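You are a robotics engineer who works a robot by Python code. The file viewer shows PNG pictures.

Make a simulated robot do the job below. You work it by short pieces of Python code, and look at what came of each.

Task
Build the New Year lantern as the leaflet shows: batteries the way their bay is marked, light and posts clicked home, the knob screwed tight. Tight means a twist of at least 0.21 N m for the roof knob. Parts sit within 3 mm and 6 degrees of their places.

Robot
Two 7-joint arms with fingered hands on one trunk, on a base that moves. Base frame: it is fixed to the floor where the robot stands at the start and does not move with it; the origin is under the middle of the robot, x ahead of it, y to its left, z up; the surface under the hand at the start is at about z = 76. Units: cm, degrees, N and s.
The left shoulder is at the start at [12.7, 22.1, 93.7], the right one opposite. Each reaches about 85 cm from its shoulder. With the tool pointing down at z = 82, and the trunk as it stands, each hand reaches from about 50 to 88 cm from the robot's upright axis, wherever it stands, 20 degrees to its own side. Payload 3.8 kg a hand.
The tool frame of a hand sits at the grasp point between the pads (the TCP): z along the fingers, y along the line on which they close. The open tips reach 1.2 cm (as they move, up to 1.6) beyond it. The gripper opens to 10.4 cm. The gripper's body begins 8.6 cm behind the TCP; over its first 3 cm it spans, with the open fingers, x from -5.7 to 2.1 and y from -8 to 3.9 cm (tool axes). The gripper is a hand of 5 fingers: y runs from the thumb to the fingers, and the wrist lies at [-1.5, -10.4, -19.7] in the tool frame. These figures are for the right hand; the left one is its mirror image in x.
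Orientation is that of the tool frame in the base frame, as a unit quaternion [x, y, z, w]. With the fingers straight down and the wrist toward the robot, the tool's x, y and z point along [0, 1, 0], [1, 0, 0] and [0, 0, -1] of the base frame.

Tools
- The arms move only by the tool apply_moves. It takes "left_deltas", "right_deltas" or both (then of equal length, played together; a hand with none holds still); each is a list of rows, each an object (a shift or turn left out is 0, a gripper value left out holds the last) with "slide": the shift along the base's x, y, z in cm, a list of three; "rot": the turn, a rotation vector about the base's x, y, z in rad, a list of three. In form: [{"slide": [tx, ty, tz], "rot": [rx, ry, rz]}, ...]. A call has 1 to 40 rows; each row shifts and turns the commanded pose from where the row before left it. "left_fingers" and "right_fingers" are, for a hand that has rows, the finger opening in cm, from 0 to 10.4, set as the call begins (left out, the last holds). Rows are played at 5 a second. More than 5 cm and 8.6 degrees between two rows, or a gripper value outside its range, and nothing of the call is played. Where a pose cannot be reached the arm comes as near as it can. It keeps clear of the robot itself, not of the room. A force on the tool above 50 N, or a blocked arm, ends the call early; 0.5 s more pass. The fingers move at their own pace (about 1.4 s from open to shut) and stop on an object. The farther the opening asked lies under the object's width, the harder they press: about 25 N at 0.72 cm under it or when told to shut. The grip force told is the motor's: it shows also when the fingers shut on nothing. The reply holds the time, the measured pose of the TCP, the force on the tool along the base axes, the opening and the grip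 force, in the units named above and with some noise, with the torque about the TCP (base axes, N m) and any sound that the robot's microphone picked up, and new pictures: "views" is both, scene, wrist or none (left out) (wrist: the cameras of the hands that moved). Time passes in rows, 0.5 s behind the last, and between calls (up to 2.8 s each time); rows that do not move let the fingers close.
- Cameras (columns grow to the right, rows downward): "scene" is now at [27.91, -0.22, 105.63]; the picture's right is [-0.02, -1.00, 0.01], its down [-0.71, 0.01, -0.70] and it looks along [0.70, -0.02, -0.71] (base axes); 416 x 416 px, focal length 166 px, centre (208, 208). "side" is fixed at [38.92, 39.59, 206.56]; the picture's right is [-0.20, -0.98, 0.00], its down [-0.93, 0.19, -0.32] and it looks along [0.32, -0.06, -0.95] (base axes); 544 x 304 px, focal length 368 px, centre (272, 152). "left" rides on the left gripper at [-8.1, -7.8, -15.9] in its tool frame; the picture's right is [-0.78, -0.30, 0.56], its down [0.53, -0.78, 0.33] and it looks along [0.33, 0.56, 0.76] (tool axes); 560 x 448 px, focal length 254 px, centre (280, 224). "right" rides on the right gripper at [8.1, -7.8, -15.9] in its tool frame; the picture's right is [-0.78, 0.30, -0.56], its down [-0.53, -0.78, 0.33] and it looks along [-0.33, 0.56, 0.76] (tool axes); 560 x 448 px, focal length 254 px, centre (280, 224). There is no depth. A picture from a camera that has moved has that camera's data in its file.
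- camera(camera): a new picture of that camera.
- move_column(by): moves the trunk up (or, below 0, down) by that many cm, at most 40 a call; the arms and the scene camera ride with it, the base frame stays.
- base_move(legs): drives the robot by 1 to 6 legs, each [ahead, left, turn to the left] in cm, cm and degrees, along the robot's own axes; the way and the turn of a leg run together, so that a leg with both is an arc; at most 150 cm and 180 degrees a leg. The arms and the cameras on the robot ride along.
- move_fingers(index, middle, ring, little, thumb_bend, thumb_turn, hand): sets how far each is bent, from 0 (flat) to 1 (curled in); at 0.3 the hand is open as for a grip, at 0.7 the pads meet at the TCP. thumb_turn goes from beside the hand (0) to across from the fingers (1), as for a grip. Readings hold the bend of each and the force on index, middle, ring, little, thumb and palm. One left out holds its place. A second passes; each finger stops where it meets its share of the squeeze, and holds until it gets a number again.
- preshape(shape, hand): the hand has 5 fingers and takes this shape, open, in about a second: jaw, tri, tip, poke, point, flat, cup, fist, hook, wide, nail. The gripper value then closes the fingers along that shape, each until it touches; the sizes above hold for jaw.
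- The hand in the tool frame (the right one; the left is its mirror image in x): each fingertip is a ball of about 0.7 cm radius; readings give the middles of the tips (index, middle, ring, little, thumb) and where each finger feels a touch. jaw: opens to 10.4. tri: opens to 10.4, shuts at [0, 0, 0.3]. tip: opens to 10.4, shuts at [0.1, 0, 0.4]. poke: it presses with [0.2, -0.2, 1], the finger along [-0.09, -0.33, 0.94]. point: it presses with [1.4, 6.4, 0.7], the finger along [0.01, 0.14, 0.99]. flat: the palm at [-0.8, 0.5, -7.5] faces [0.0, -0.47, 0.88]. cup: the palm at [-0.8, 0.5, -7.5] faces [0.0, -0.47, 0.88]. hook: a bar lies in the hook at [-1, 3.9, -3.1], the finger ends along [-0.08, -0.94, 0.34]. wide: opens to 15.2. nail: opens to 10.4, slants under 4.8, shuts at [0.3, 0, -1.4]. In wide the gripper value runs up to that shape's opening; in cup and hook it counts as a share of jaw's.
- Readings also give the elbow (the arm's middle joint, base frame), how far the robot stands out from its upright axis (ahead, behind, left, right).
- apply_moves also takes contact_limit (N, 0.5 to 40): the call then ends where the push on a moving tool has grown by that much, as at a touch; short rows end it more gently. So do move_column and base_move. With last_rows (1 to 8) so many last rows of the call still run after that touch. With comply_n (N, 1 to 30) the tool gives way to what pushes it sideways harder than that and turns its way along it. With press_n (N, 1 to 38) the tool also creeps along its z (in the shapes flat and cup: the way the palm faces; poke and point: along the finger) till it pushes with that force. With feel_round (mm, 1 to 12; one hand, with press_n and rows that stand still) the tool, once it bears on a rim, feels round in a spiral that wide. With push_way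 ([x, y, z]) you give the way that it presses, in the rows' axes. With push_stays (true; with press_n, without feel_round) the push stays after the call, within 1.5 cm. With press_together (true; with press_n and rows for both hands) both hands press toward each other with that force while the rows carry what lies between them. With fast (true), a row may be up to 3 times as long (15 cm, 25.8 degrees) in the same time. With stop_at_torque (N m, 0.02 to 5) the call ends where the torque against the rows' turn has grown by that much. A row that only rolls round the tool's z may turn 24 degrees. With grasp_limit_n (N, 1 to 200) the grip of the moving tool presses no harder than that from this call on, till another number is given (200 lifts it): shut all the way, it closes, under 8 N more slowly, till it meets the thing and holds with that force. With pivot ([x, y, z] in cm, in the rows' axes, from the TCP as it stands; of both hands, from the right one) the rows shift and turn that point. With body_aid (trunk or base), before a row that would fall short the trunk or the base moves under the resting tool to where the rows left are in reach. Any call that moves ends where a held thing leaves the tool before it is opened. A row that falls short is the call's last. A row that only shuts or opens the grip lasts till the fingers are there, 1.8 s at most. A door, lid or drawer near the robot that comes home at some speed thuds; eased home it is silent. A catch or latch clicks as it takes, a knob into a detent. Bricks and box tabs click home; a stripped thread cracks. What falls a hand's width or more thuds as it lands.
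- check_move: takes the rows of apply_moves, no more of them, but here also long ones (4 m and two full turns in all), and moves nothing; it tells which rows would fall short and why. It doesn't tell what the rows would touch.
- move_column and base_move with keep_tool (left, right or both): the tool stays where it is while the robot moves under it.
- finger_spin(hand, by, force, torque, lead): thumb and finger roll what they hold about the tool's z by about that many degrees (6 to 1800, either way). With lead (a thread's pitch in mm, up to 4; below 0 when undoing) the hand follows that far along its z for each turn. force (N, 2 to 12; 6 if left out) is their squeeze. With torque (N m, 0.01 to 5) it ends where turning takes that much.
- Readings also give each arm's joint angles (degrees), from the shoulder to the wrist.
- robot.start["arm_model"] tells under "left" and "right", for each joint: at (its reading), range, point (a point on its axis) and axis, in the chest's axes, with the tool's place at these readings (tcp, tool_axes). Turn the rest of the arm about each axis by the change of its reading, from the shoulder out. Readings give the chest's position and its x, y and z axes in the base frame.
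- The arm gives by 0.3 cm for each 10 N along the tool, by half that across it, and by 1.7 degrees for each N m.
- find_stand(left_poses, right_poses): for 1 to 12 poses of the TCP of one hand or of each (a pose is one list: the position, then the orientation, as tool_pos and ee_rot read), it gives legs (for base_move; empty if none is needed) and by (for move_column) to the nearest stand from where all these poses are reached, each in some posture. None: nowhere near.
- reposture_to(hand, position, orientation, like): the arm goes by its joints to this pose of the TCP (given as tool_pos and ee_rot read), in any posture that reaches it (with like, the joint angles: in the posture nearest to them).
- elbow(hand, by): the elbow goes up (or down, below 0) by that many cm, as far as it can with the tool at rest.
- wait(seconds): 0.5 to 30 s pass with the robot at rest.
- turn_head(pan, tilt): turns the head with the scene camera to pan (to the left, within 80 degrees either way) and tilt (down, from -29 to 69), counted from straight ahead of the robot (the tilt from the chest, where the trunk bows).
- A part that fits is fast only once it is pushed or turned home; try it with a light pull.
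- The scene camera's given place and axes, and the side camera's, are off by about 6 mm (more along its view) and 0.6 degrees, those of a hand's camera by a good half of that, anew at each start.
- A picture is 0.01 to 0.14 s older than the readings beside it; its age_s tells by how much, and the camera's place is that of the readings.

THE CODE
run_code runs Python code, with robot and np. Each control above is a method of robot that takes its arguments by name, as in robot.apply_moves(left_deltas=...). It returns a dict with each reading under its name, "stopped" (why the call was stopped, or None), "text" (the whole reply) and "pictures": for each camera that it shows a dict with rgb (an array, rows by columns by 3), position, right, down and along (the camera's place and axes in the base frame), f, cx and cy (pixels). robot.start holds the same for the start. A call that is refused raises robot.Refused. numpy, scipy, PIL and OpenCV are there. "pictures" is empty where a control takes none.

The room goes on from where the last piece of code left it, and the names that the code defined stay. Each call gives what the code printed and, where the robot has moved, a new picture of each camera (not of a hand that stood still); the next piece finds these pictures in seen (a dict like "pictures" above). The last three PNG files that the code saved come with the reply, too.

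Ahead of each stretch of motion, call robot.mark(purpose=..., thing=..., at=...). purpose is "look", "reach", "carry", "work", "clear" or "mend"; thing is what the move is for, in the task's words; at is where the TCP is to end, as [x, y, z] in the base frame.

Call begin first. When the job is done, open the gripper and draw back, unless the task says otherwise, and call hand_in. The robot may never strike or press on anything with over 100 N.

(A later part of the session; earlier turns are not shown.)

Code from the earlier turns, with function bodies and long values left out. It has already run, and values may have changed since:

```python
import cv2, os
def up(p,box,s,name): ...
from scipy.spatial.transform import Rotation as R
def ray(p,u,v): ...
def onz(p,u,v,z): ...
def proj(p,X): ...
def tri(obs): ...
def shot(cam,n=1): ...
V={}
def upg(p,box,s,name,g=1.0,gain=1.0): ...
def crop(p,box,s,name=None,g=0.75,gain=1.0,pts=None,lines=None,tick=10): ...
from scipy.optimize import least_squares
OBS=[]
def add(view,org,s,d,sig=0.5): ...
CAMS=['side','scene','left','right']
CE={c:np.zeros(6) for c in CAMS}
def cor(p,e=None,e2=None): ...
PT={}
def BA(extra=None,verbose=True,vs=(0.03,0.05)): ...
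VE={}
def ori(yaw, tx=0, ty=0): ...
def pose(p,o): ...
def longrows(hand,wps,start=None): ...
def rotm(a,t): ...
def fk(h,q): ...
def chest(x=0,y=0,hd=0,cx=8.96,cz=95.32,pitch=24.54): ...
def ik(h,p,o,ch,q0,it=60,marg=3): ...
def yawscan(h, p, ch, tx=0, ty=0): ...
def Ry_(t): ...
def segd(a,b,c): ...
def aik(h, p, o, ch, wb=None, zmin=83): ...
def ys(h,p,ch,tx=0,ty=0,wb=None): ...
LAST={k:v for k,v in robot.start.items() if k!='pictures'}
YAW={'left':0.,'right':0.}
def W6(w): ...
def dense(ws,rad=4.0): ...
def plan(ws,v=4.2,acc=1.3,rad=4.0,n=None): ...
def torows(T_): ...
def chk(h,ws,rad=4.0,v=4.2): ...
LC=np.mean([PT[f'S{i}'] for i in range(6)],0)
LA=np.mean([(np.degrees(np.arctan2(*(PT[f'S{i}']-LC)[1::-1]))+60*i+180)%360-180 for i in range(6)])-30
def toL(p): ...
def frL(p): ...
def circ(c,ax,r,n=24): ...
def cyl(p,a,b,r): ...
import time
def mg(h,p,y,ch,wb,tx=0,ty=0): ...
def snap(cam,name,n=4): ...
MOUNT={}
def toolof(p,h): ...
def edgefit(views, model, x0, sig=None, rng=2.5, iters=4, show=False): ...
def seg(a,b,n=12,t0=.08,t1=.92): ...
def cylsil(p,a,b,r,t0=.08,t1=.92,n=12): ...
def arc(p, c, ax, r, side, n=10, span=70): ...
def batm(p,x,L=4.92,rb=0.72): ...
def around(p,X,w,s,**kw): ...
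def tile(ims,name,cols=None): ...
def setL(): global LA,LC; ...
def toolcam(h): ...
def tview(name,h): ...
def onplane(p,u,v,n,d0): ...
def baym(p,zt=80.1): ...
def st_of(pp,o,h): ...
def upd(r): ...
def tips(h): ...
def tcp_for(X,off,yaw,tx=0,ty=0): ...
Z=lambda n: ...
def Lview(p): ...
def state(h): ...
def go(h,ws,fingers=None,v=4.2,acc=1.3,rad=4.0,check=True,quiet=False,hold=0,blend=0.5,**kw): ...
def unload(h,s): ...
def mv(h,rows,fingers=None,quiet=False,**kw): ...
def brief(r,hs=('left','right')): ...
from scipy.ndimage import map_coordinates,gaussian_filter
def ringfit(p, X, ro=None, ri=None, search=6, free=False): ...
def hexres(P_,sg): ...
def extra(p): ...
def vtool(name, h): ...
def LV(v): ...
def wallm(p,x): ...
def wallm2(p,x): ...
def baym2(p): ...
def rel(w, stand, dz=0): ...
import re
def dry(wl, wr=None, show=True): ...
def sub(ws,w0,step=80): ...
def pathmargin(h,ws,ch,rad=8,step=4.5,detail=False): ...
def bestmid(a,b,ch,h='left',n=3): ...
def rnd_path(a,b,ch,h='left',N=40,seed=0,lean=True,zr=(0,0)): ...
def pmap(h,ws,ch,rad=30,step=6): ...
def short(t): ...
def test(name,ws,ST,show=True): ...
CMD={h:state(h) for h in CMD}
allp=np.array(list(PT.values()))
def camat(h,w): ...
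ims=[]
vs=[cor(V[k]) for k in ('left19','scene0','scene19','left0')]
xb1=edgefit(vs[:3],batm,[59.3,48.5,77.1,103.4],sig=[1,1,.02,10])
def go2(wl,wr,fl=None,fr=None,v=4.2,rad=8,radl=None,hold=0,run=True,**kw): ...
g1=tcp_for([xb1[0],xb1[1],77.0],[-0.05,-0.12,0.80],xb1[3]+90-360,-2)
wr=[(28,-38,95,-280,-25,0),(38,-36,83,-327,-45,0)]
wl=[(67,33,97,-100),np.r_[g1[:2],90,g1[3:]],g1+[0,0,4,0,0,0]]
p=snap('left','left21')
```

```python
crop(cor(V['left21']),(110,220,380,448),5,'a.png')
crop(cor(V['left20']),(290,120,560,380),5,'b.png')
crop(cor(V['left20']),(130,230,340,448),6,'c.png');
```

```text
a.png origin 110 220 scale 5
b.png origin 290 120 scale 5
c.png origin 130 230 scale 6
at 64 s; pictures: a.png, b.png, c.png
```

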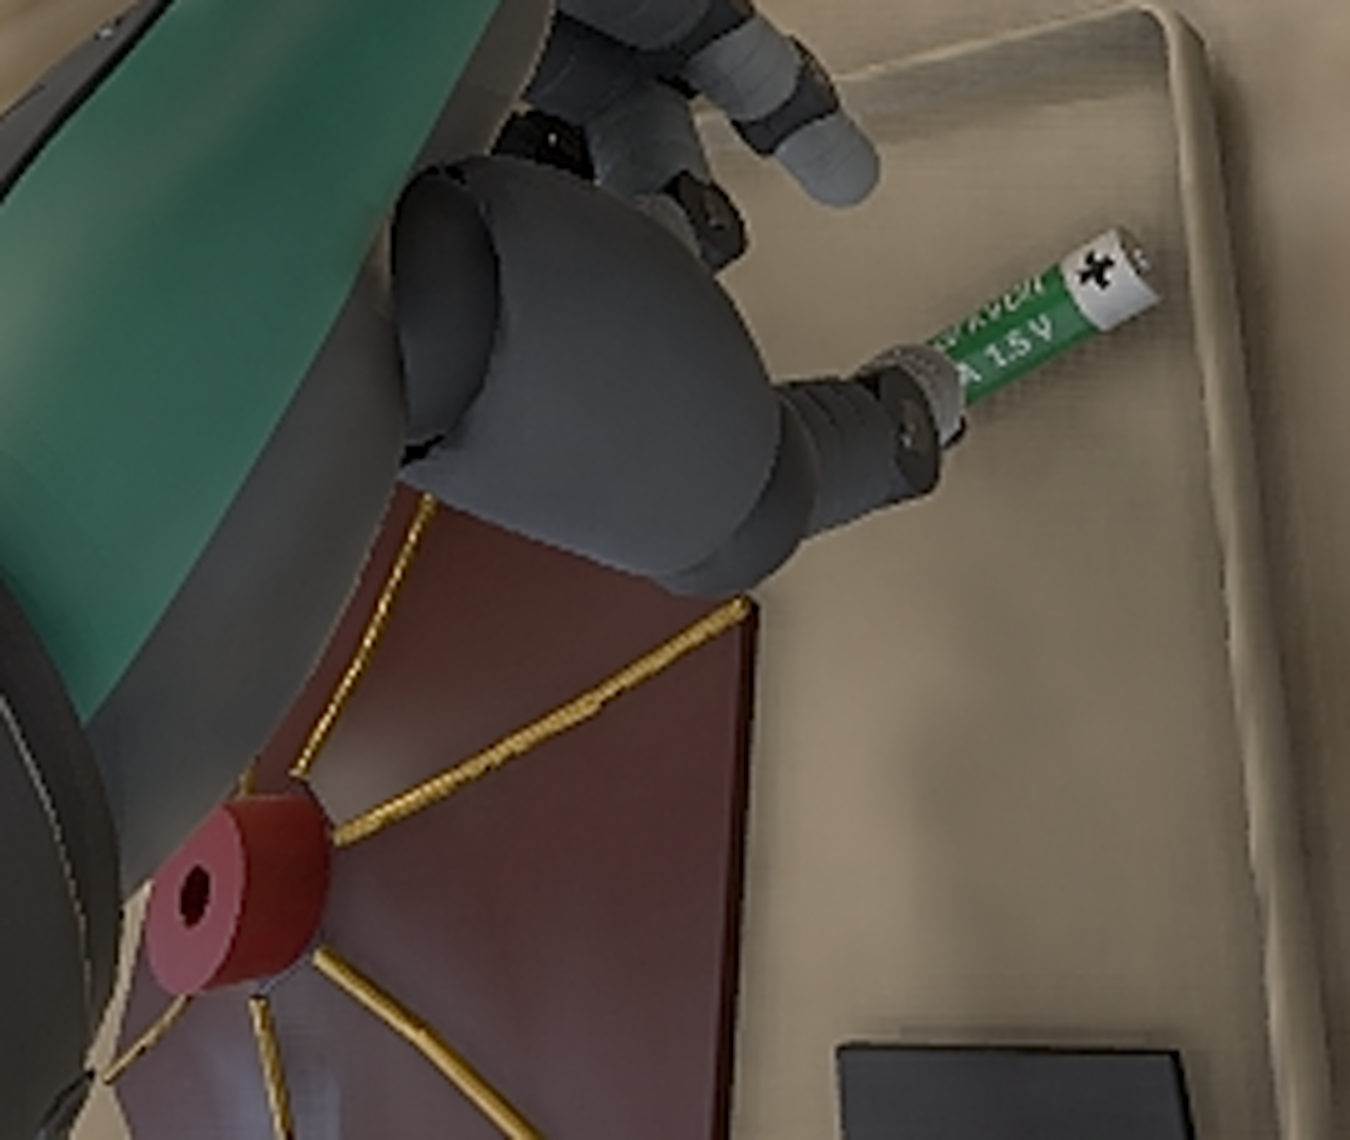

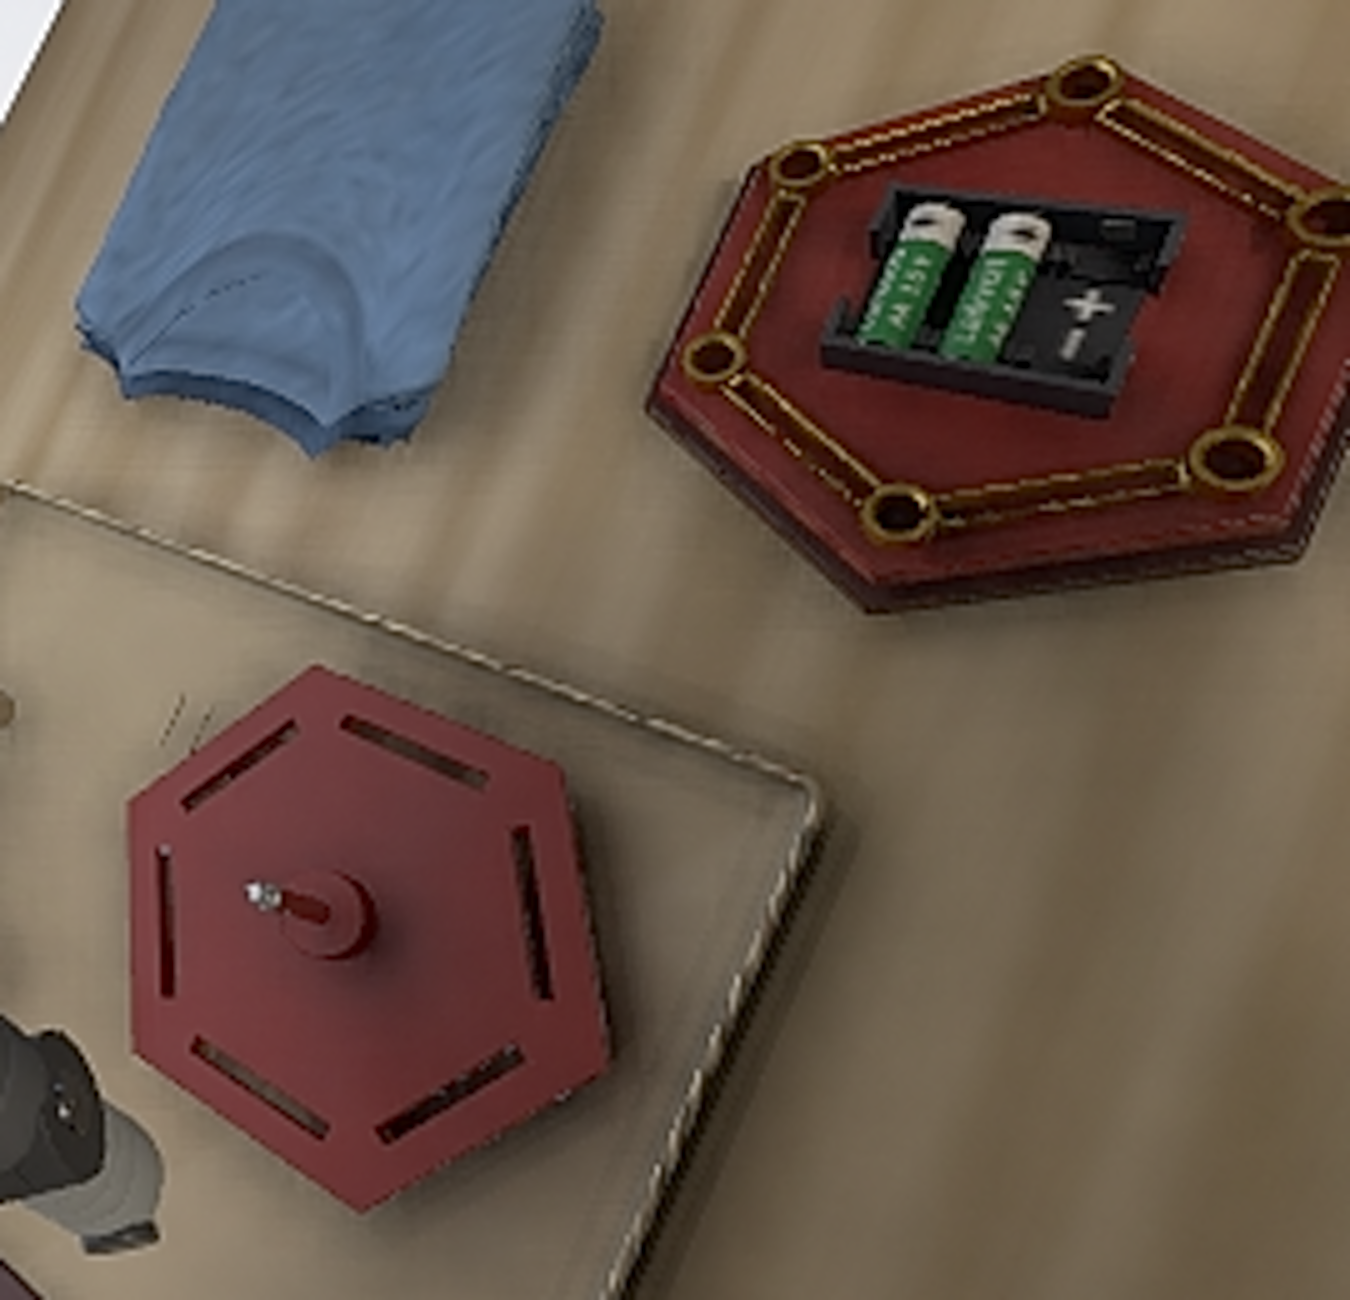

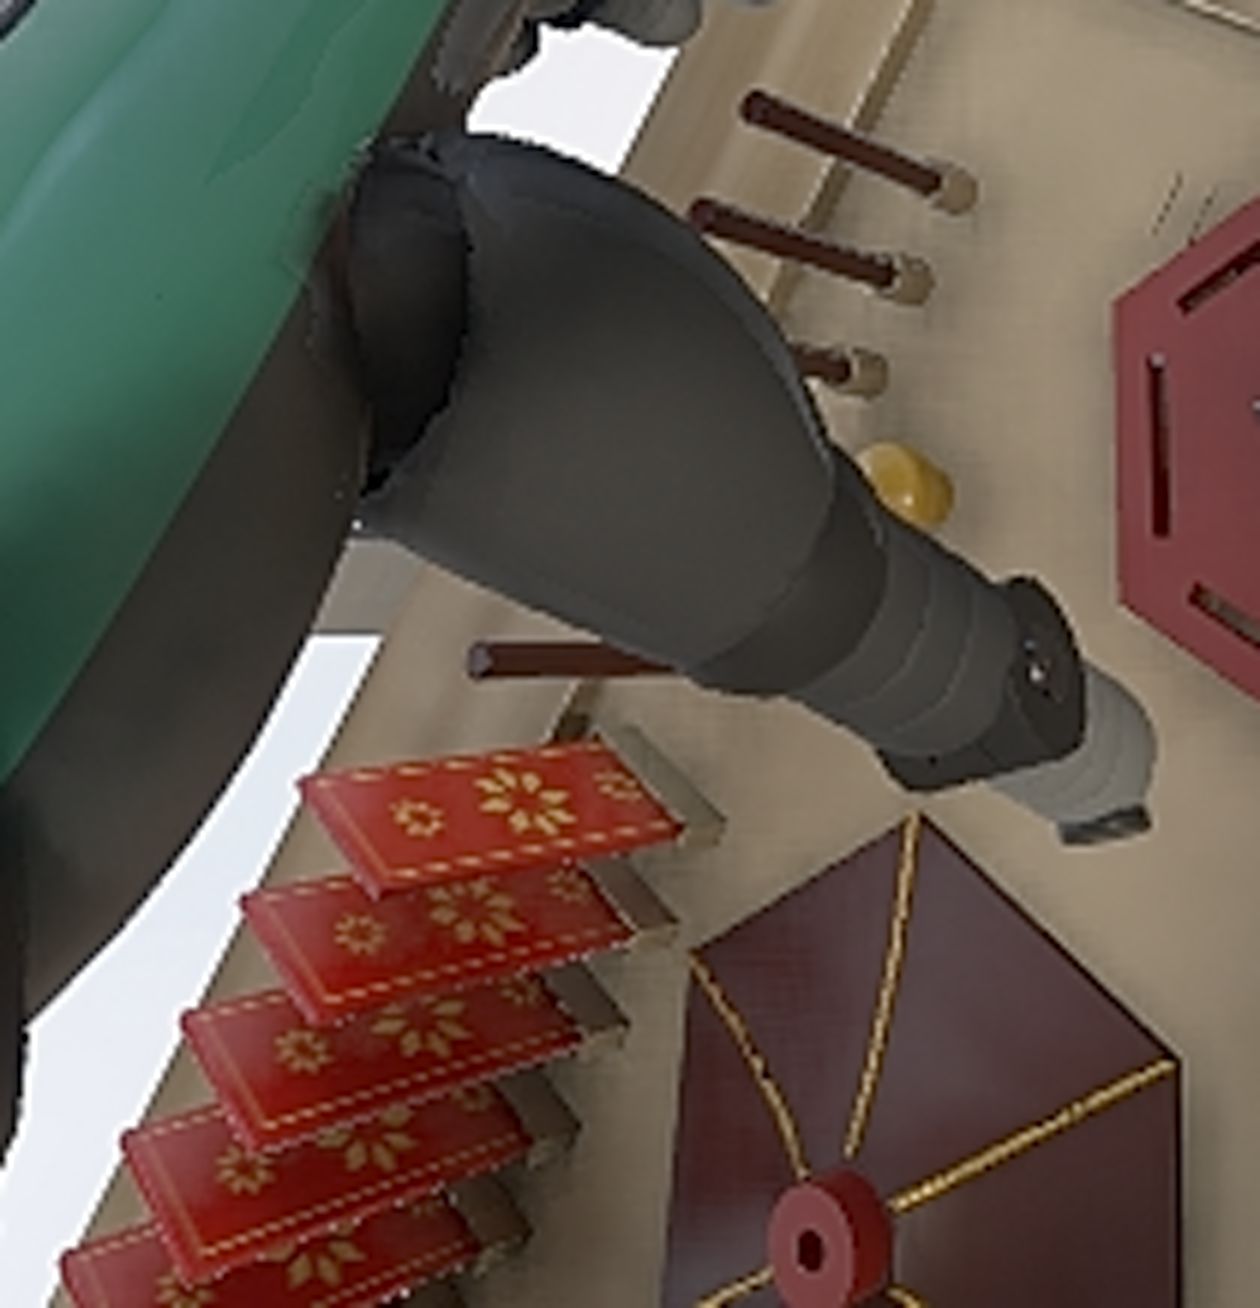

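```python
add('left21',(110,220),5,dict(Rh=(195,895),Lnr=(838,1047),Lnl=(1174,1053)),0.4)
add('left21',(110,220),5,dict(R4=(750,602),R0=(103,1083)),1.0)
add('left20',(290,120),5,dict(T0=(127,803),T1=(317,663),T2=(560,765),T3=(608,1062),T4=(362,1213),T5=(133,1052),stud=(254,892)),0.4)
add('left20',(130,230),6,dict(P6=(753,106),P5=(702,215),P1=(481,660),Rh=(810,1249)),0.4)
add('left20',(130,230),6,dict(R0=(690,952),R1=(918,812),R2=(1180,1060),N6f=(300,781),N6n=(372,895),N5f=(241,901),N4f=(181,1019),N3f=(122,1138),N2f=(61,1262)),0.8)
for i in range(6): PT[f'K{i}']=PT[f'S{i}'].copy()
def addrings(v,idx,pre='K',sig=0.25,search=6,thr=0.5):
    p=cor(V[v]); OBS[:]=[o for o in OBS if not(o[0]==v and o[1][0]==pre)]
    for i in idx:
        c,sc,ri,res=ringfit(p,PT[f'{pre}{i}'],search=search); print(v,i,c-proj(p,PT[f'{pre}{i}']),round(sc,2),round(ri,2),round(res,2))
        if sc>thr and abs(ri-0.6)<.1: OBS.append((v,f'{pre}{i}',c[0],c[1],sig))
addrings('left20',[0,1,2,4,5]); addrings('right18',[0,1,2,3]); addrings('right19',range(6)); addrings('right20',range(6))
TIPO=[('right',[0.11,2.2,0.31],(287.4,246)),('left',[-0.08,2.0,0.39],(277.6,252.6))]
PRE=np.zeros(3)
def ispre(v): return int(re.sub(r'\D','',v))<20 and not v.startswith('side') or v.startswith('side')
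def shift(p,d):
    Rz=rotm([0,0,1.],np.radians(d[2])); q=dict(p); c=np.array([55,5,0.]); q['position']=Rz@(p['position']-c)+c+[d[0],d[1],0]
    for k in ('right','down','along'): q[k]=Rz@p[k]
    return q
from scipy.sparse import lil_matrix
def BA(vs=(0.07,0.08),verbose=True):
    global PRE
    from collections import Counter
    cnt=Counter(o[1] for o in OBS); names=sorted(n for n in cnt if cnt[n]>=2 or n in PT); ob=[o for o in OBS if o[1] in names]; views=sorted({o[0] for o in ob}); nv=len(views); ix={n:i for i,n in enumerate(names)}
    X0=[PT[n] if n in PT else tri([(cor(V[o[0]]),o[2],o[3]) for o in ob if o[1]==n])[0] for n in names]
    x0=np.concatenate([np.concatenate([CE[c] for c in CAMS]),PRE,np.ravel([VE.get(v,np.zeros(6)) for v in views]),np.ravel(X0)])
    vi=np.array([views.index(o[0]) for o in ob]); pi=np.array([ix[o[1]] for o in ob]); uv=np.array([o[2:4] for o in ob]); sg=np.array([o[4] for o in ob])
    B=[cor(V[v],np.zeros(6)) for v in views]; P0=np.array([b['position'] for b in B]); Rm=np.array([np.stack([b['right'],b['down'],b['along']],1) for b in B]); ci=np.array([CAMS.index(V[v]['cam']) for v in views]); pre=np.array([ispre(v) for v in views]); F=np.array([[b['f'],b['cx'],b['cy']] for b in B])
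    pr=np.concatenate([(0.55 if c in('left','right') else 1)*np.array([.35,.35,.6,.4,.4,.4]) for c in CAMS]+[[.2,.2,.2]]+[[vs[0]]*3+[vs[1]]*3]*nv)
    def f(x,det=False):
        e=x[:24].reshape(4,6)[ci]+x[27:27+6*nv].reshape(-1,6); X=x[27+6*nv:].reshape(-1,3)
        Pc=P0+np.einsum('vij,vj->vi',Rm,e[:,:3]); Rc=Rm@R.from_rotvec(np.radians(e[:,3:])).as_matrix()
        Rz=rotm([0,0,1.],np.radians(x[26])); c=np.array([55,5,0.]); Pc[pre]=(Pc[pre]-c)@Rz.T+c+[x[24],x[25],0]; Rc[pre]=Rz@Rc[pre]
        Y=np.einsum('nij,ni->nj',Rc[vi],X[pi]-Pc[vi]); er=F[vi,1:]+F[vi,:1]*Y[:,:2]/Y[:,2:]-uv
        if det: return er
        tp=[]
        for h,pt,px in TIPO:
            p=dict(cam=h,position=MOUNT[h][0],right=MOUNT[h][1][:,0],down=MOUNT[h][1][:,1],along=MOUNT[h][1][:,2],f=254.,cx=280.,cy=224.); k=CAMS.index(h); tp+=list((proj(cor(p,x[6*k:6*k+6]),pt)-px)/1.0)
        return np.concatenate([(er/sg[:,None]).ravel(),x[:27+6*nv]/pr,extra(dict(zip(names,X))),tp])
    s=least_squares(f,x0,loss='soft_l1',f_scale=2,max_nfev=25); x=s.x
    for i,c in enumerate(CAMS): CE[c]=x[6*i:6*i+6]
    PRE=x[24:27]; VE.update(dict(zip(views,x[27:27+6*nv].reshape(-1,6)))); PT.update(dict(zip(names,x[27+6*nv:].reshape(-1,3))))
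    er=f(x,True)
    if verbose:
        for c in CAMS: print(c,CE[c])
        print('PRE',PRE,'rms',np.sqrt(np.mean(er**2)),'bad',[(o[0],o[1],e) for o,e in zip(ob,er) if np.linalg.norm(e)>3*o[4]])
extraS=extra
def extra(p):
    K=np.array([p[f'K{i}'] for i in range(6)]);S_=np.array([p[f'S{i}'] for i in range(6)])
    rad=lambda A:np.mean(np.linalg.norm(A-A.mean(0),axis=1))
    return extraS(p)+hexres(K,.005)+list((K[:,2]-S_[:,2])/.01)+[(rad(K)-rad(S_))/.005]+[(p['Lnr'][2]-p['Lfr'][2])/.03,(p['Lnl'][2]-p['Lfr'][2])/.03]
t0=time.time(); BA(); print(time.time()-t0)
def setL(pre='K'):
    global LC,LA
    LC=np.mean([PT[f'{pre}{i}'] for i in range(6)],0); LA=np.mean([(np.degrees(np.arctan2(*(PT[f'{pre}{i}']-LC)[1::-1]))+60*i+180)%360-180 for i in range(6)])-30
    print('LC',LC,'LA',LA,'r',np.linalg.norm(PT[pre+'0']-LC))
setL('S');setL()
for k in ['T4','P1','P6','Rh','Lfr','Lnr','Lnl','stud']: print(k,PT[k])
print({k:VE[k] for k in ('left20','left21','left0')})
p=cor(V['left21']); xb1=edgefit([p],batm,[59.5,48.7,77.1,102],sig=[1,1,.001,10],rng=3)
around(p,xb1[:3],45,8,name='a.png',lines=batm(p,xb1),pts=proj(p,tips('left')[[0,4]]));
```

```text
left20 0 [1.76 0.03] 0.64 0.59 0.07
left20 1 [ 1.67 -0.05] 0.6 0.59 0.05
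left20 2 [ 2.02 -0.18] 0.57 0.59 0.06
left20 4 [ 2.37 -0.01] 0.78 0.61 0.07
left20 5 [2.09 0.  ] 0.8 0.59 0.14
right18 0 [0.07 2.17] 0.84 0.59 0.2
right18 1 [-0.17  1.84] 1.24 0.64 0.13
right18 2 [-0.55  1.14] 1.15 0.62 0.14
right18 3 [-0.38  0.95] 0.91 0.58 0.23
right19 0 [0.49 1.72] 0.88 0.57 0.07
right19 1 [0.41 2.07] 1.01 0.59 0.07
right19 2 [0.2  1.73] 1.13 0.59 0.18
right19 3 [0.21 1.39] 1.1 0.54 0.08
right19 4 [0.2  1.36] 0.59 0.49 0.05
right19 5 [0.39 1.35] 0.67 0.51 0.08
right20 0 [ 0.64 -0.92] 0.56 0.52 0.07
right20 1 [ 2.96 -6.22] 0.07 0.22 0.0
right20 2 [ 0.65 -0.79] 0.86 0.54 0.17
right20 3 [ 0.37 -0.76] 0.66 0.5 0.12
right20 4 [ 0.51 -0.72] 0.47 0.5 0.03
right20 5 [ 0.47 -0.73] 0.32 0.48 0.03
side [-0.11 -0.03 -0.8   0.18 -0.17 -0.09]
scene [-0.58  0.01 -0.74 -0.04 -0.06 -0.08]
left [ 0.1  -0.26 -0.29  0.03  0.08 -0.2 ]
right [-0.46  0.01 -0.28 -0.28  0.03  0.24]
PRE [-0.09 -0.   -0.06] rms 4.505241802520935 bad [('left21', 'R0', array([34.84, 92.79]))]
6.292119026184082
LC [ 44.02 -18.83  79.55] LA -9.14403377416765 r 7.480785145978192
LC [ 44.01 -18.76  79.55] LA -9.014819374068995 r 7.483623632680245
T4 [55.3  14.2  78.11]
P1 [79.29 20.79 88.64]
P6 [76.33  2.07 88.63]
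Rh [66.38 31.73 81.18]
Lfr [76.72 42.56 76.51]
Lnr [69.62 42.75 76.51]
Lnl [69.75 48.57 76.51]
stud [58.68  5.57 85.63]
{'left20': array([-0.03,  0.02,  0.03, -0.  , -0.01,  0.05]), 'left21': array([-0.01, -0.01, -0.02, -0.02, -0.02, -0.05]), 'left0': array([ 0.05, -0.04, -0.03,  0.03,  0.05, -0.02])}
fit [ 59.43  48.66  77.1  103.08] med res 0.19 n 39
a.png origin 269 240 scale 8
at 64 s; pictures: a.png
```

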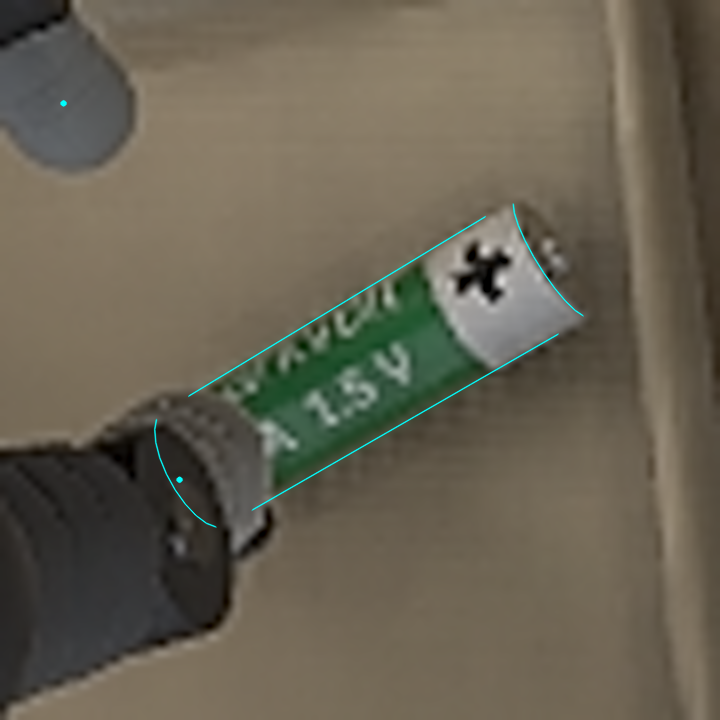

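```python
OBS[:]=[(o[0],'R1')+o[2:] if (o[0],o[1])==('left21','R0') else o for o in OBS]; BA(); setL()
def CV(v): return cor(V[v],None,VE.get(v,np.zeros(6)))
p=CV('left21'); xb1=edgefit([p],batm,xb1,sig=[1,1,.001,10],rng=2)
g1=tcp_for([xb1[0],xb1[1],77.05],[-0.04,-0.05,0.80],xb1[3]+90-360,-2); print(g1,CMD['left'],vtool('left21','left'))
CMD['left']=(CMD['left']+vtool('left21','left'))/2
r=go('left',[g1+[0,0,1.5,0,0,0],g1],v=1.2,acc=0.6,rad=1,contact_limit=6)
r=mv('left',Z(4),fingers=0.0,grasp_limit_n=10); print(LAST['left_fingertips'])
p=snap('left','left22'); t=tview('left22','left'); x=edgefit([t],batm,[-0.1,-0.05,0.8,180,0],sig=[.5,.03,.3,2,2],rng=2.5)
around(t,x[:3],45,8,name='a.png',lines=batm(t,x));
```

```text
side [-0.13 -0.03 -0.87  0.2  -0.17 -0.07]
scene [-0.58  0.03 -0.74 -0.03 -0.07 -0.05]
left [ 0.08 -0.23 -0.27  0.07  0.08 -0.16]
right [-0.48  0.01 -0.27 -0.28  0.05  0.27]
PRE [-0.06  0.03 -0.02] rms 0.2637091896568461 bad []
LC [ 44.05 -18.73  79.52] LA -9.018400093608633 r 7.489932695563778
fit [ 59.41  48.6   77.1  102.92] med res 0.2 n 39
[  59.39   48.56   77.85 -167.08   -2.      0.  ] [  59.13   48.25   81.8  -169.     -2.      0.  ] [  59.25   48.25   81.81 -168.66   -2.04    0.16]
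err [-0.01 -0.03  0.05 -0.02 -0.22  0.15]
left [  59.39   48.53   77.9  -167.09   -2.22    0.15] F [0.0, -0.1, -0.4] mean None T [0.01, 0.01, -0.01] w 2.64 g 0.0 ff [0.0, 0.0, 0.0, 0.0, 0.0, 0.0] 
   q [69.7, 113.5, -95.2, 77.5, 123.2, -97.2, -166.1] elb [41.94, 48.33, 113.11] touch None
t 66.5 stopped None 
left [  59.4    48.52   77.88 -167.09   -2.17    0.11] F [-0.9, -0.2, 0.8] mean [-0.18, -0.09, 0.08] T [-0.02, 0.0, 0.0] w 1.03 g 10.4 ff [8.0, 0.0, 0.0, 0.1, 7.9, 0.0] 
   q [69.7, 113.5, -95.3, 77.5, 123.2, -97.2, -166.0] elb [41.94, 48.33, 113.11] touch [[-0.14, 0.52, 0.51], None, None, None, [-0.06, -0.76, 0.53]]
t 68.6 stopped None 
[[-0.08, 0.99, 0.42], [0.88, -0.28, -5.61], [2.56, -0.6, -6.4], [3.7, -0.69, -6.92], [-0.05, -1.25, 0.28]]
fit [ -0.04  -0.04   1.   183.28  -2.35] med res 0.13 n 27
a.png origin 244 231 scale 8
at 69 s; pictures: scene, left, side, a.png
```

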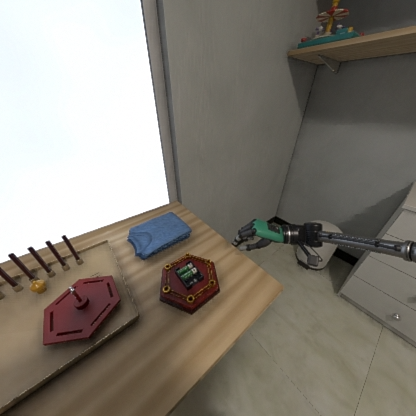

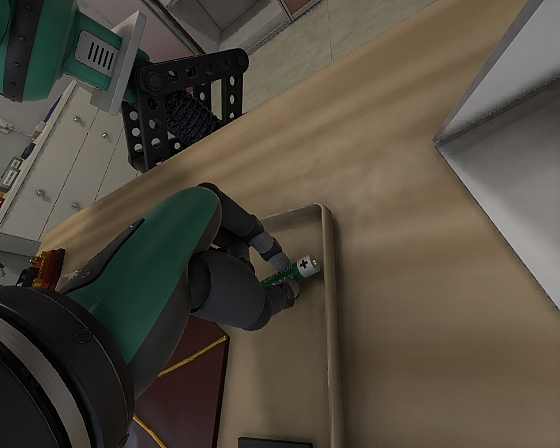

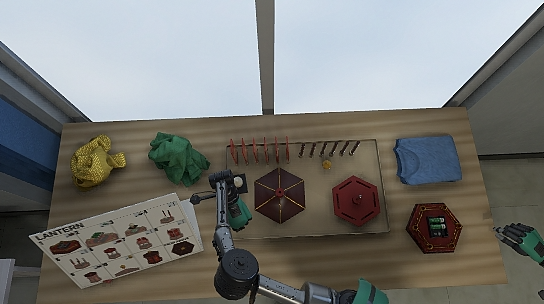

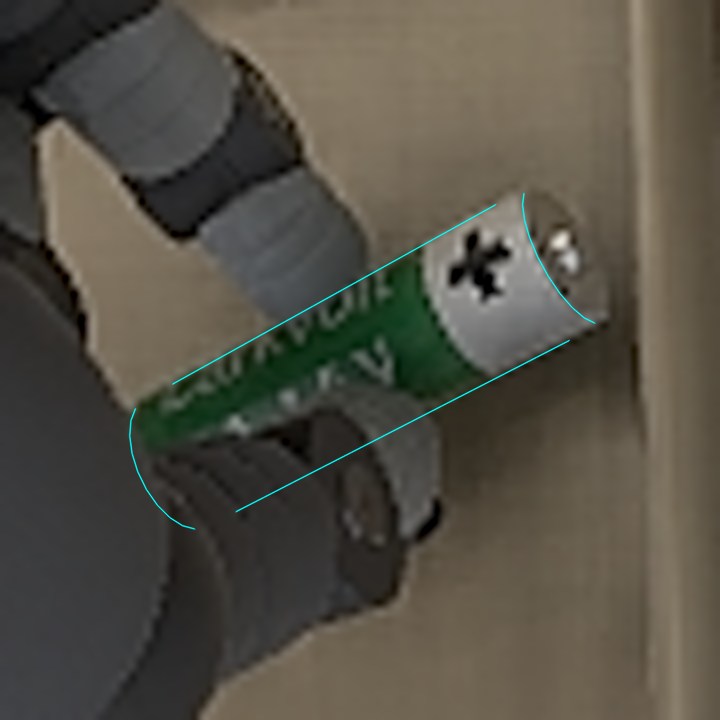

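```python
boff=np.array([-0.02,-0.12,0.83])
w=tcp_for(frL([-2.18,0.0,82.3]),boff,LA,-20); print(w); c=CMD['left']
ws=[c+[0,0,11,0,0,0],(69,25,92,-115),(66,3,92,-68),(54,-14,88,-25,-8),w]
chk('left',ws+[w+[0,0,-3,0,0,0]],rad=[5,12,12,8,1])
robot.mark(purpose='carry',thing='battery',at=[41.6,-18.3,80.3])
T_=plan([CMD['left']]+[W6(a) for a in ws],4.6,1.3,[5,12,12,8]); rows=torows(T_); k=int(np.argmin(np.abs(T_[:,3]+62))); print(len(rows),k,T_[k])
print(short(robot.check_move(left_deltas=rows)['text']))
YAW['left']=T_[k,3]; r=upd(robot.apply_moves(left_deltas=rows[:k])); CMD['left']=T_[k].copy(); brief(r,['left'])
if not r['stopped'] and LAST['left_elbow'][2]>98:
    r=go('left',ws[3:],rad=8,v=4.2,hold=2)
```

```text
[ 41.73 -18.34  83.12  -9.02 -20.     0.  ]
25 rows: every row is in reach 
26 16 [ 64.49   2.5   91.4  -65.93  -1.19   0.  ]
OK
left [ 64.07   2.46  91.38 -65.71  -0.96   0.  ] F [0.7, -0.6, -0.1] mean None T [-0.01, 0.04, 0.02] w 0.93 g 10.1 ff [8.0, 0.0, 0.1, 0.0, 7.9, 0.0] 
   q [57.0, 96.2, -42.1, 120.5, 89.8, -52.3, 8.7] elb [48.43, 43.29, 110.69] touch [[-0.11, 0.52, 0.5], None, None, None, [-0.14, -0.74, 0.51]]
t 72.3 stopped None 
err [-0.22 -0.2   0.08  0.06  0.15 -0.07]
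left [ 41.51 -18.54  83.2   -8.96 -19.85  -0.07] F [0.0, -0.1, 0.6] mean [0.03, 0.21, -0.23] T [-0.02, 0.0, -0.01] w 1.03 g 10.0 ff [7.3, 0.0, 0.0, 0.0, 7.1, 0.2] 
   q [103.1, 13.6, -108.1, 112.5, 44.4, -115.4, 133.9] elb [50.02, 5.39, 107.75] touch [[-0.1, 0.47, 0.54], None, None, None, [-0.12, -0.78, 0.39]]
t 76.1 stopped None
at 76 s; pictures: scene, left, side
```

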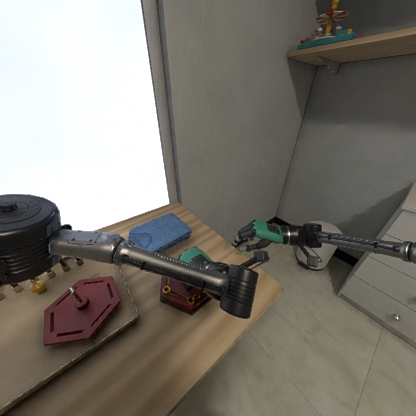

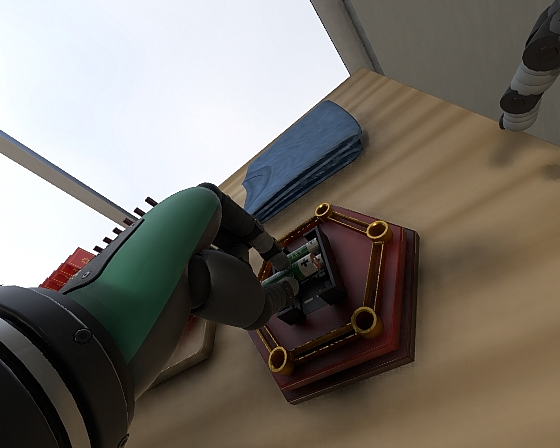

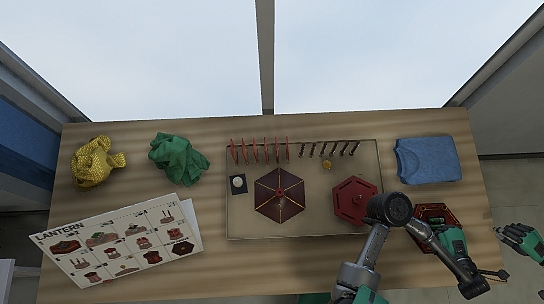

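```python
snap('left','left23'); snap('right','right23',6)
addrings('left23',[1,2,3,4],thr=0.4)
crop(cor(V['right21']),(40,125,240,275),7,'b.png',g=.6,pts=proj(cor(V['right21']),[PT[f'K{i}'] for i in range(6)]))
crop(cor(V['right21']),(70,40,240,190),8,'c.png',g=.6,pts=proj(cor(V['right21']),[PT[k] for k in PT if k[0] in 'PTNRs']))
BA(); setL()
t=tview('left23','left'); x=edgefit([t],batm,[-0.02,-0.12,0.85,181,0],sig=[.5,.03,.1,1.5,1.5],rng=1.5)
s=vtool('left23','left'); bc=toL(s[:3]+ori(*s[3:]).apply(x[:3])); print(s,bc)
p=Lview(CV('left23')); q=Lview(CV('right23')); xb=np.r_[bc,-90]
tile([around(t,x[:3],45,8,lines=batm(t,x),g=.6),around(q,bc,45,8,lines=batm(q,xb)+baym2(q),g=.6)],'a.png',2)
```

```text
left23 1 [2.08 0.34] 0.87 0.6 0.19
left23 2 [2.22 0.26] 0.88 0.65 0.28
left23 3 [3.6  0.24] 0.95 0.63 0.1
left23 4 [ 2.77 -0.64] 0.88 0.66 0.22
b.png origin 40 125 scale 7
c.png origin 70 40 scale 8
side [-0.13 -0.03 -0.88  0.2  -0.18 -0.07]
scene [-0.59  0.04 -0.74 -0.03 -0.08 -0.04]
left [ 0.02 -0.25 -0.29  0.05  0.11 -0.17]
right [-0.5   0.02 -0.27 -0.29  0.04  0.27]
PRE [-0.05 -0.01 -0.02] rms 0.2631803186529367 bad []
LC [ 44.05 -18.79  79.48] LA -9.020365087223478 r 7.494925848325516
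fit [ -0.16  -0.04   0.88 181.7   -2.45] med res 0.14 n 29
[ 41.46 -18.51  83.24  -8.92 -19.88  -0.14] [-2.34 -0.29 82.4 ]
at 76 s; pictures: b.png, c.png, a.png
```

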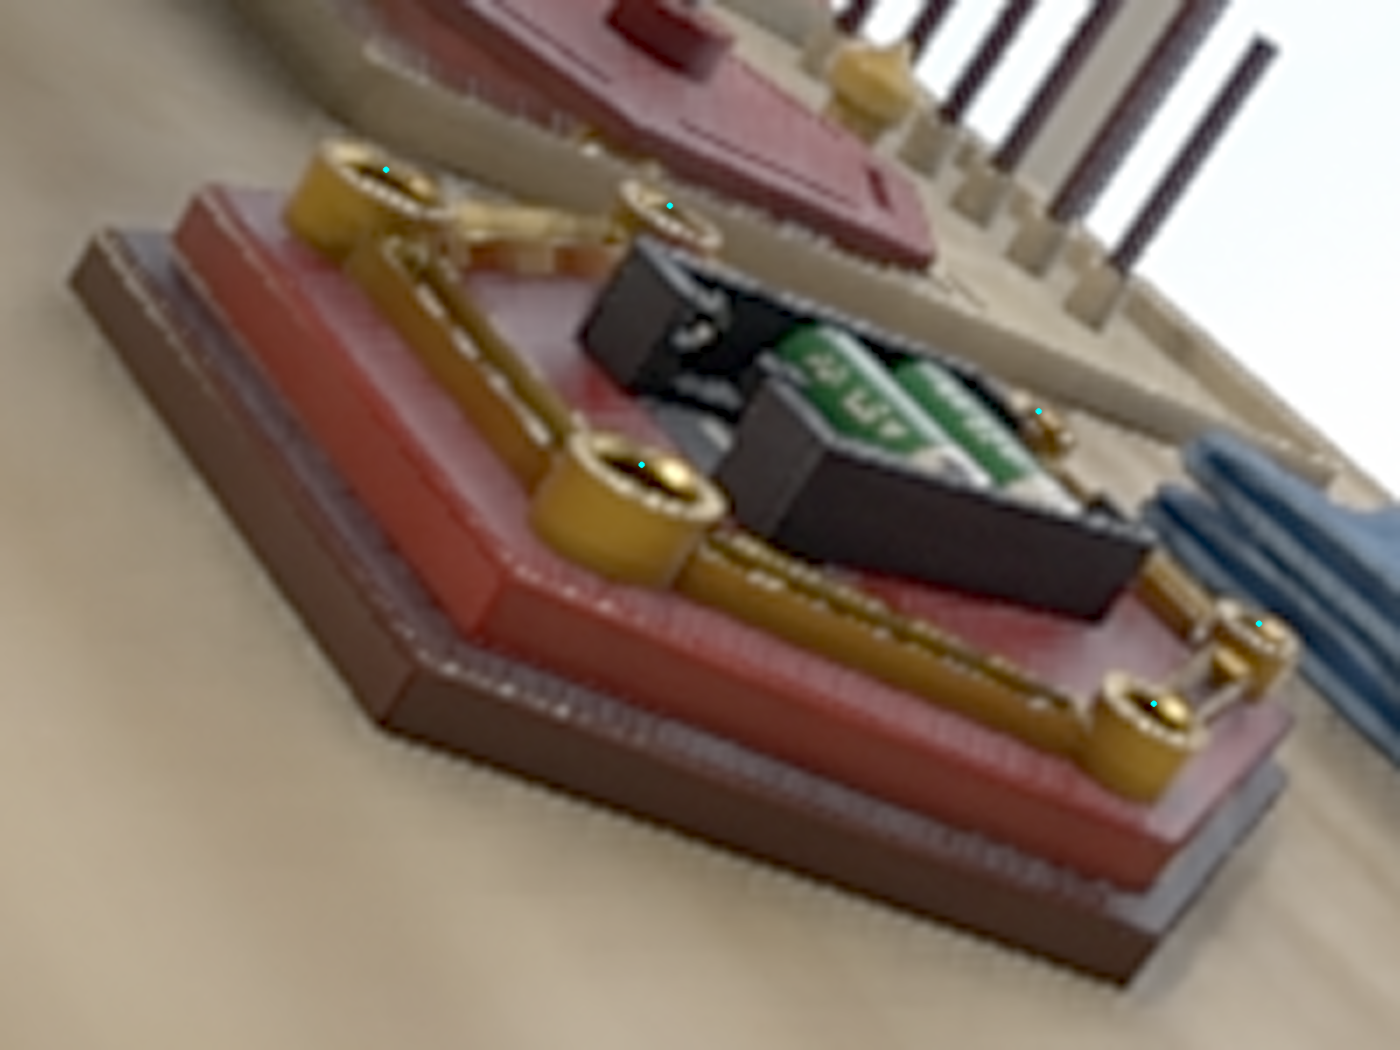

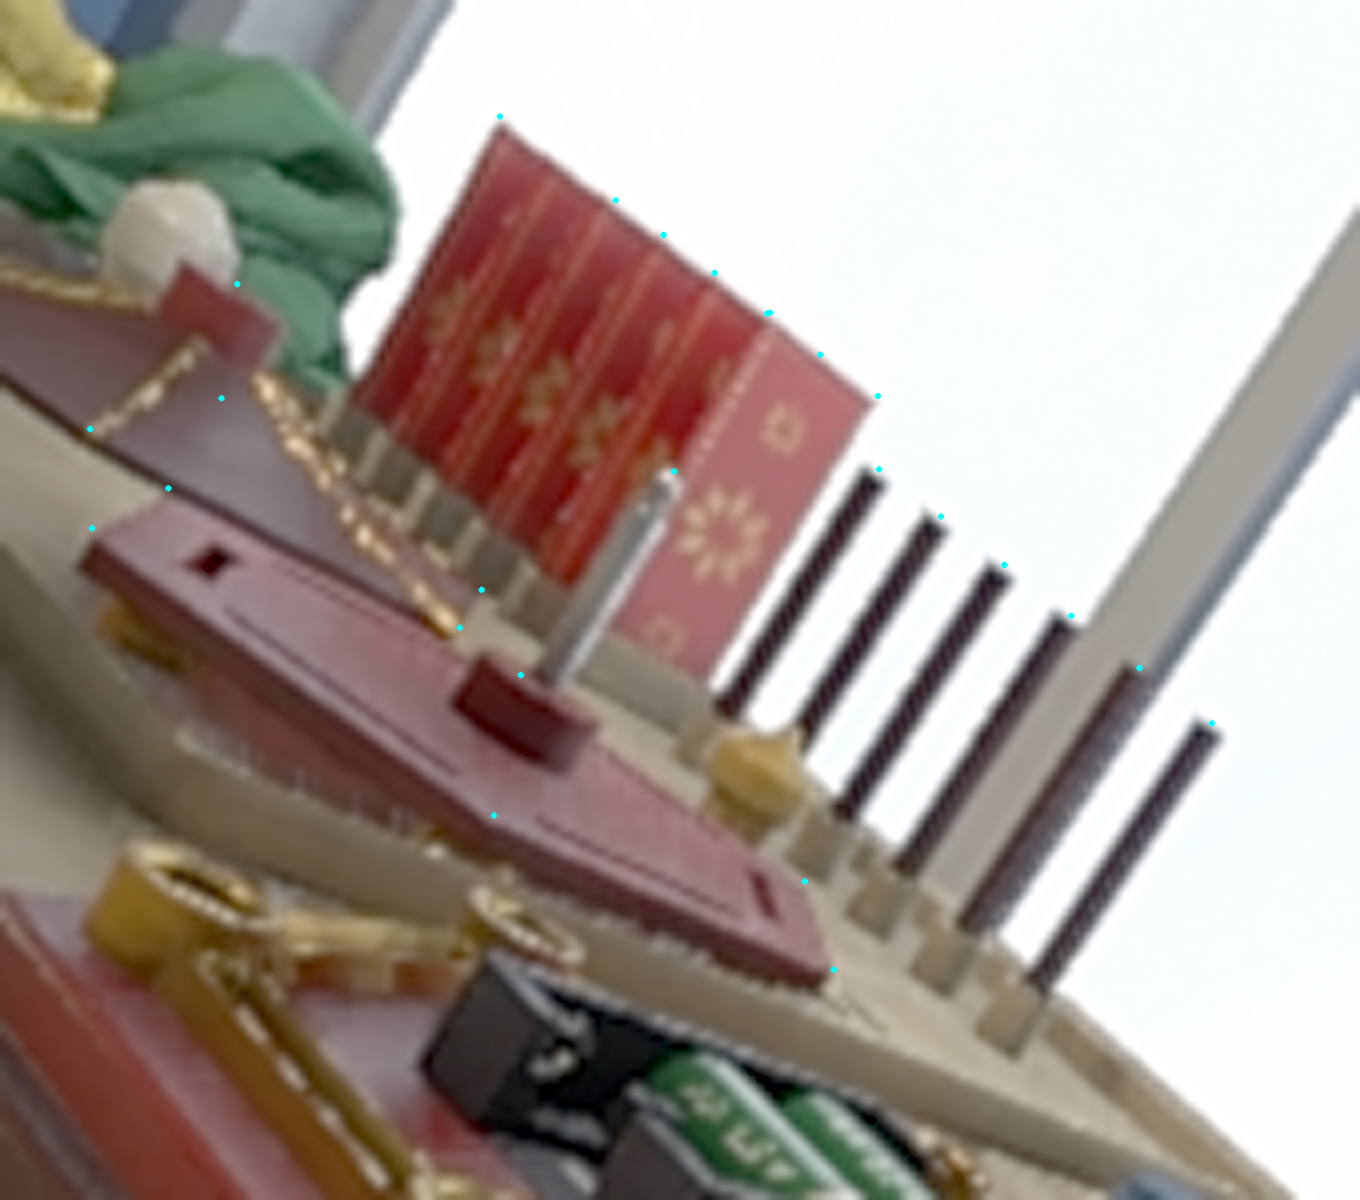

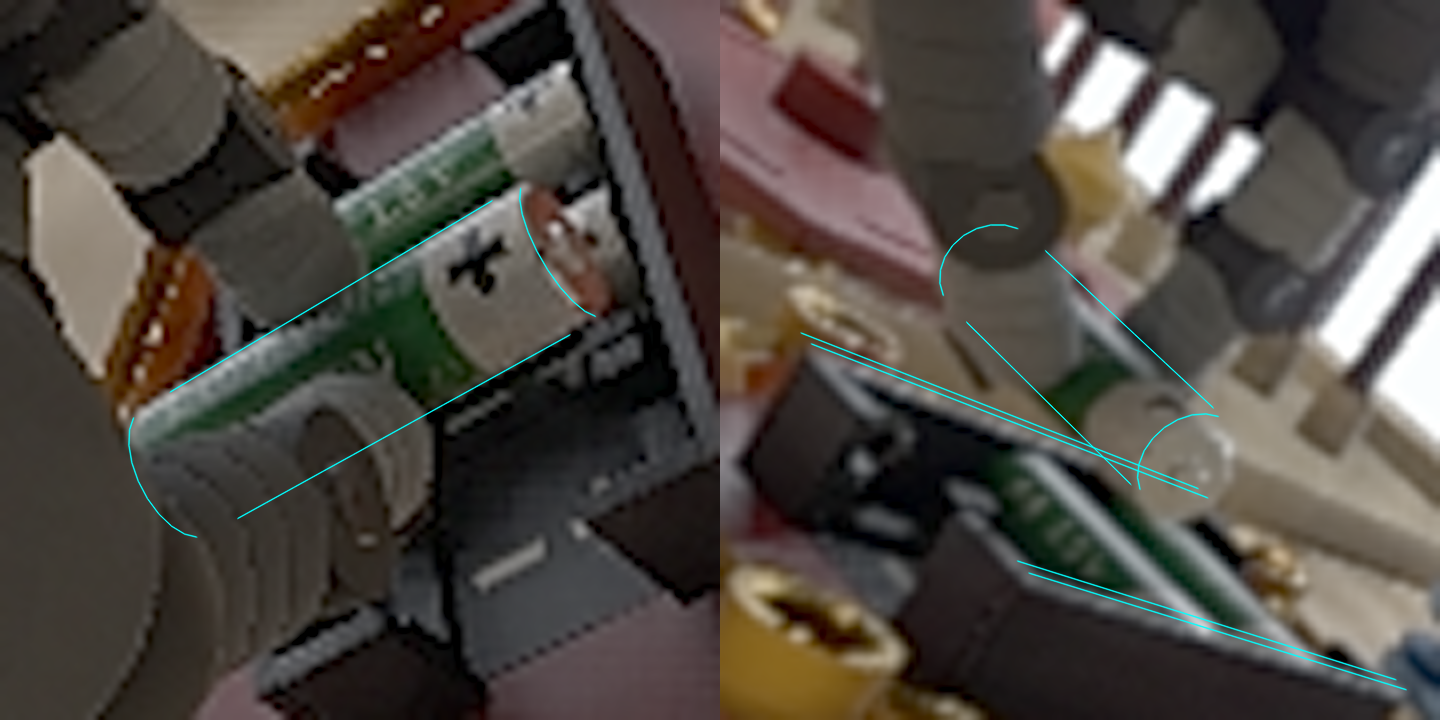

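```python
add('right21',(40,125),7,dict(K4=(379,178),K5=(666,214),K3=(640,473),K2=(1152,712),K1=(1255,630)),0.4)
add('right21',(70,40),8,dict(P1=(874,475),P2=(936,522),P3=(1000,572),P4=(1066,622),P6=(1209,730),N1n=(499,122),N6f=(875,402),stud=(668,474)),0.5)
BA(); setL(); print(VE['right21'],VE['left23'])
RREF=CV('right21')
def RC(name):
    # the resting right camera: align this picture to the reference on the lantern base, keep the reference pose
    a=cv2.cvtColor(RREF['f32'].astype(np.float32),cv2.COLOR_RGB2GRAY); b=cv2.cvtColor(V[name]['f32'].astype(np.float32),cv2.COLOR_RGB2GRAY)
    x0,y0,x1,y1=RBOX; m=np.zeros(a.shape,np.uint8); cv2.fillPoly(m,[np.array(RPOLY,np.int32)],1)
    a=a-cv2.GaussianBlur(a,(0,0),3); b=b-cv2.GaussianBlur(b,(0,0),3)
    yy,xx=np.nonzero(m)
    f=lambda d:map_coordinates(b,[yy+d[1],xx+d[0]],order=1)-a[yy,xx]
    s=least_squares(f,[0.1,0.1],loss='cauchy',f_scale=4,diff_step=0.05); d=s.x
    p=dict(RREF); p['f32']=V[name]['f32']; p['rgb']=V[name]['rgb']; p['cx']=RREF['cx']+d[0]; p['cy']=RREF['cy']+d[1]; print('right shift',d); return p
RBOX=(0,0,0,0); RPOLY=[(46,165),(56,152),(68,152),(112,205),(208,243),(226,228),(226,240),(202,270),(92,232)]
p=Lview(CV('left23')); q=Lview(RC('right23'))
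def batm2(pp,x):
    L=batm(pp,x)
    if pp['cam']=='left': return L[:3]
    d=np.array([np.cos(np.radians(x[3])),np.sin(np.radians(x[3])),np.sin(np.radians(x[4]))]); a=np.array(x[:3])+d*2.46
    return cylsil(pp,a,a-d*4.92,.72,.05,.35,6)+[arc(pp,a,d,.72,-1,10,80)]
xb=edgefit([p,q],batm2,np.r_[bc,-90,0],sig=[.3,.3,.3,2,2],rng=1.5)
s=vtool('left23','left'); print('in tool',ori(*s[3:]).inv().apply(frL(xb[:3])-s[:3]))
xw_=edgefit([p],wallm,[-2.86,-2.59,2.9,2.65,80.2],sig=[.3,.3,.3,.3,.001],rng=1.5)
xm=edgefit([p],lambda pp,x:[batm(pp,x)[i] for i in (0,1,2)],[2.18,0.1,79.45,-90],sig=[.01,.3,.1,.5],rng=1.5)
tile([around(p,xb[:3],45,8,lines=batm(p,xb)+batm(p,xm)+wallm(p,xw_),g=.6),around(q,bc,45,8,lines=batm2(q,xb)+wallm(q,xw_),g=.6)],'a.png',2)
```

```text
side [-0.14 -0.04 -0.88  0.2  -0.18 -0.05]
scene [-0.59  0.04 -0.72 -0.04 -0.07 -0.03]
left [ 0.03 -0.25 -0.28  0.05  0.11 -0.16]
right [-0.51  0.03 -0.25 -0.27  0.07  0.3 ]
PRE [-0.06 -0.   -0.01] rms 0.2604048051617993 bad []
LC [ 44.04 -18.78  79.47] LA -9.023439868943978 r 7.492638180053574
[ 0.03 -0.02 -0.    0.06  0.06  0.04] [-0.11 -0.01 -0.05 -0.   -0.03 -0.02]
right shift [-0.04 -0.27]
fit [ -2.21  -0.21  82.27 -90.28  -0.19] med res 0.13 n 40
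in tool [-0.08  0.04  1.04]
fit [-2.87 -2.6   2.9   2.65 80.2 ] med res 0.1 n 31
fit [  2.18   0.07  79.45 -90.29] med res 0.11 n 26
at 76 s; pictures: a.png
```

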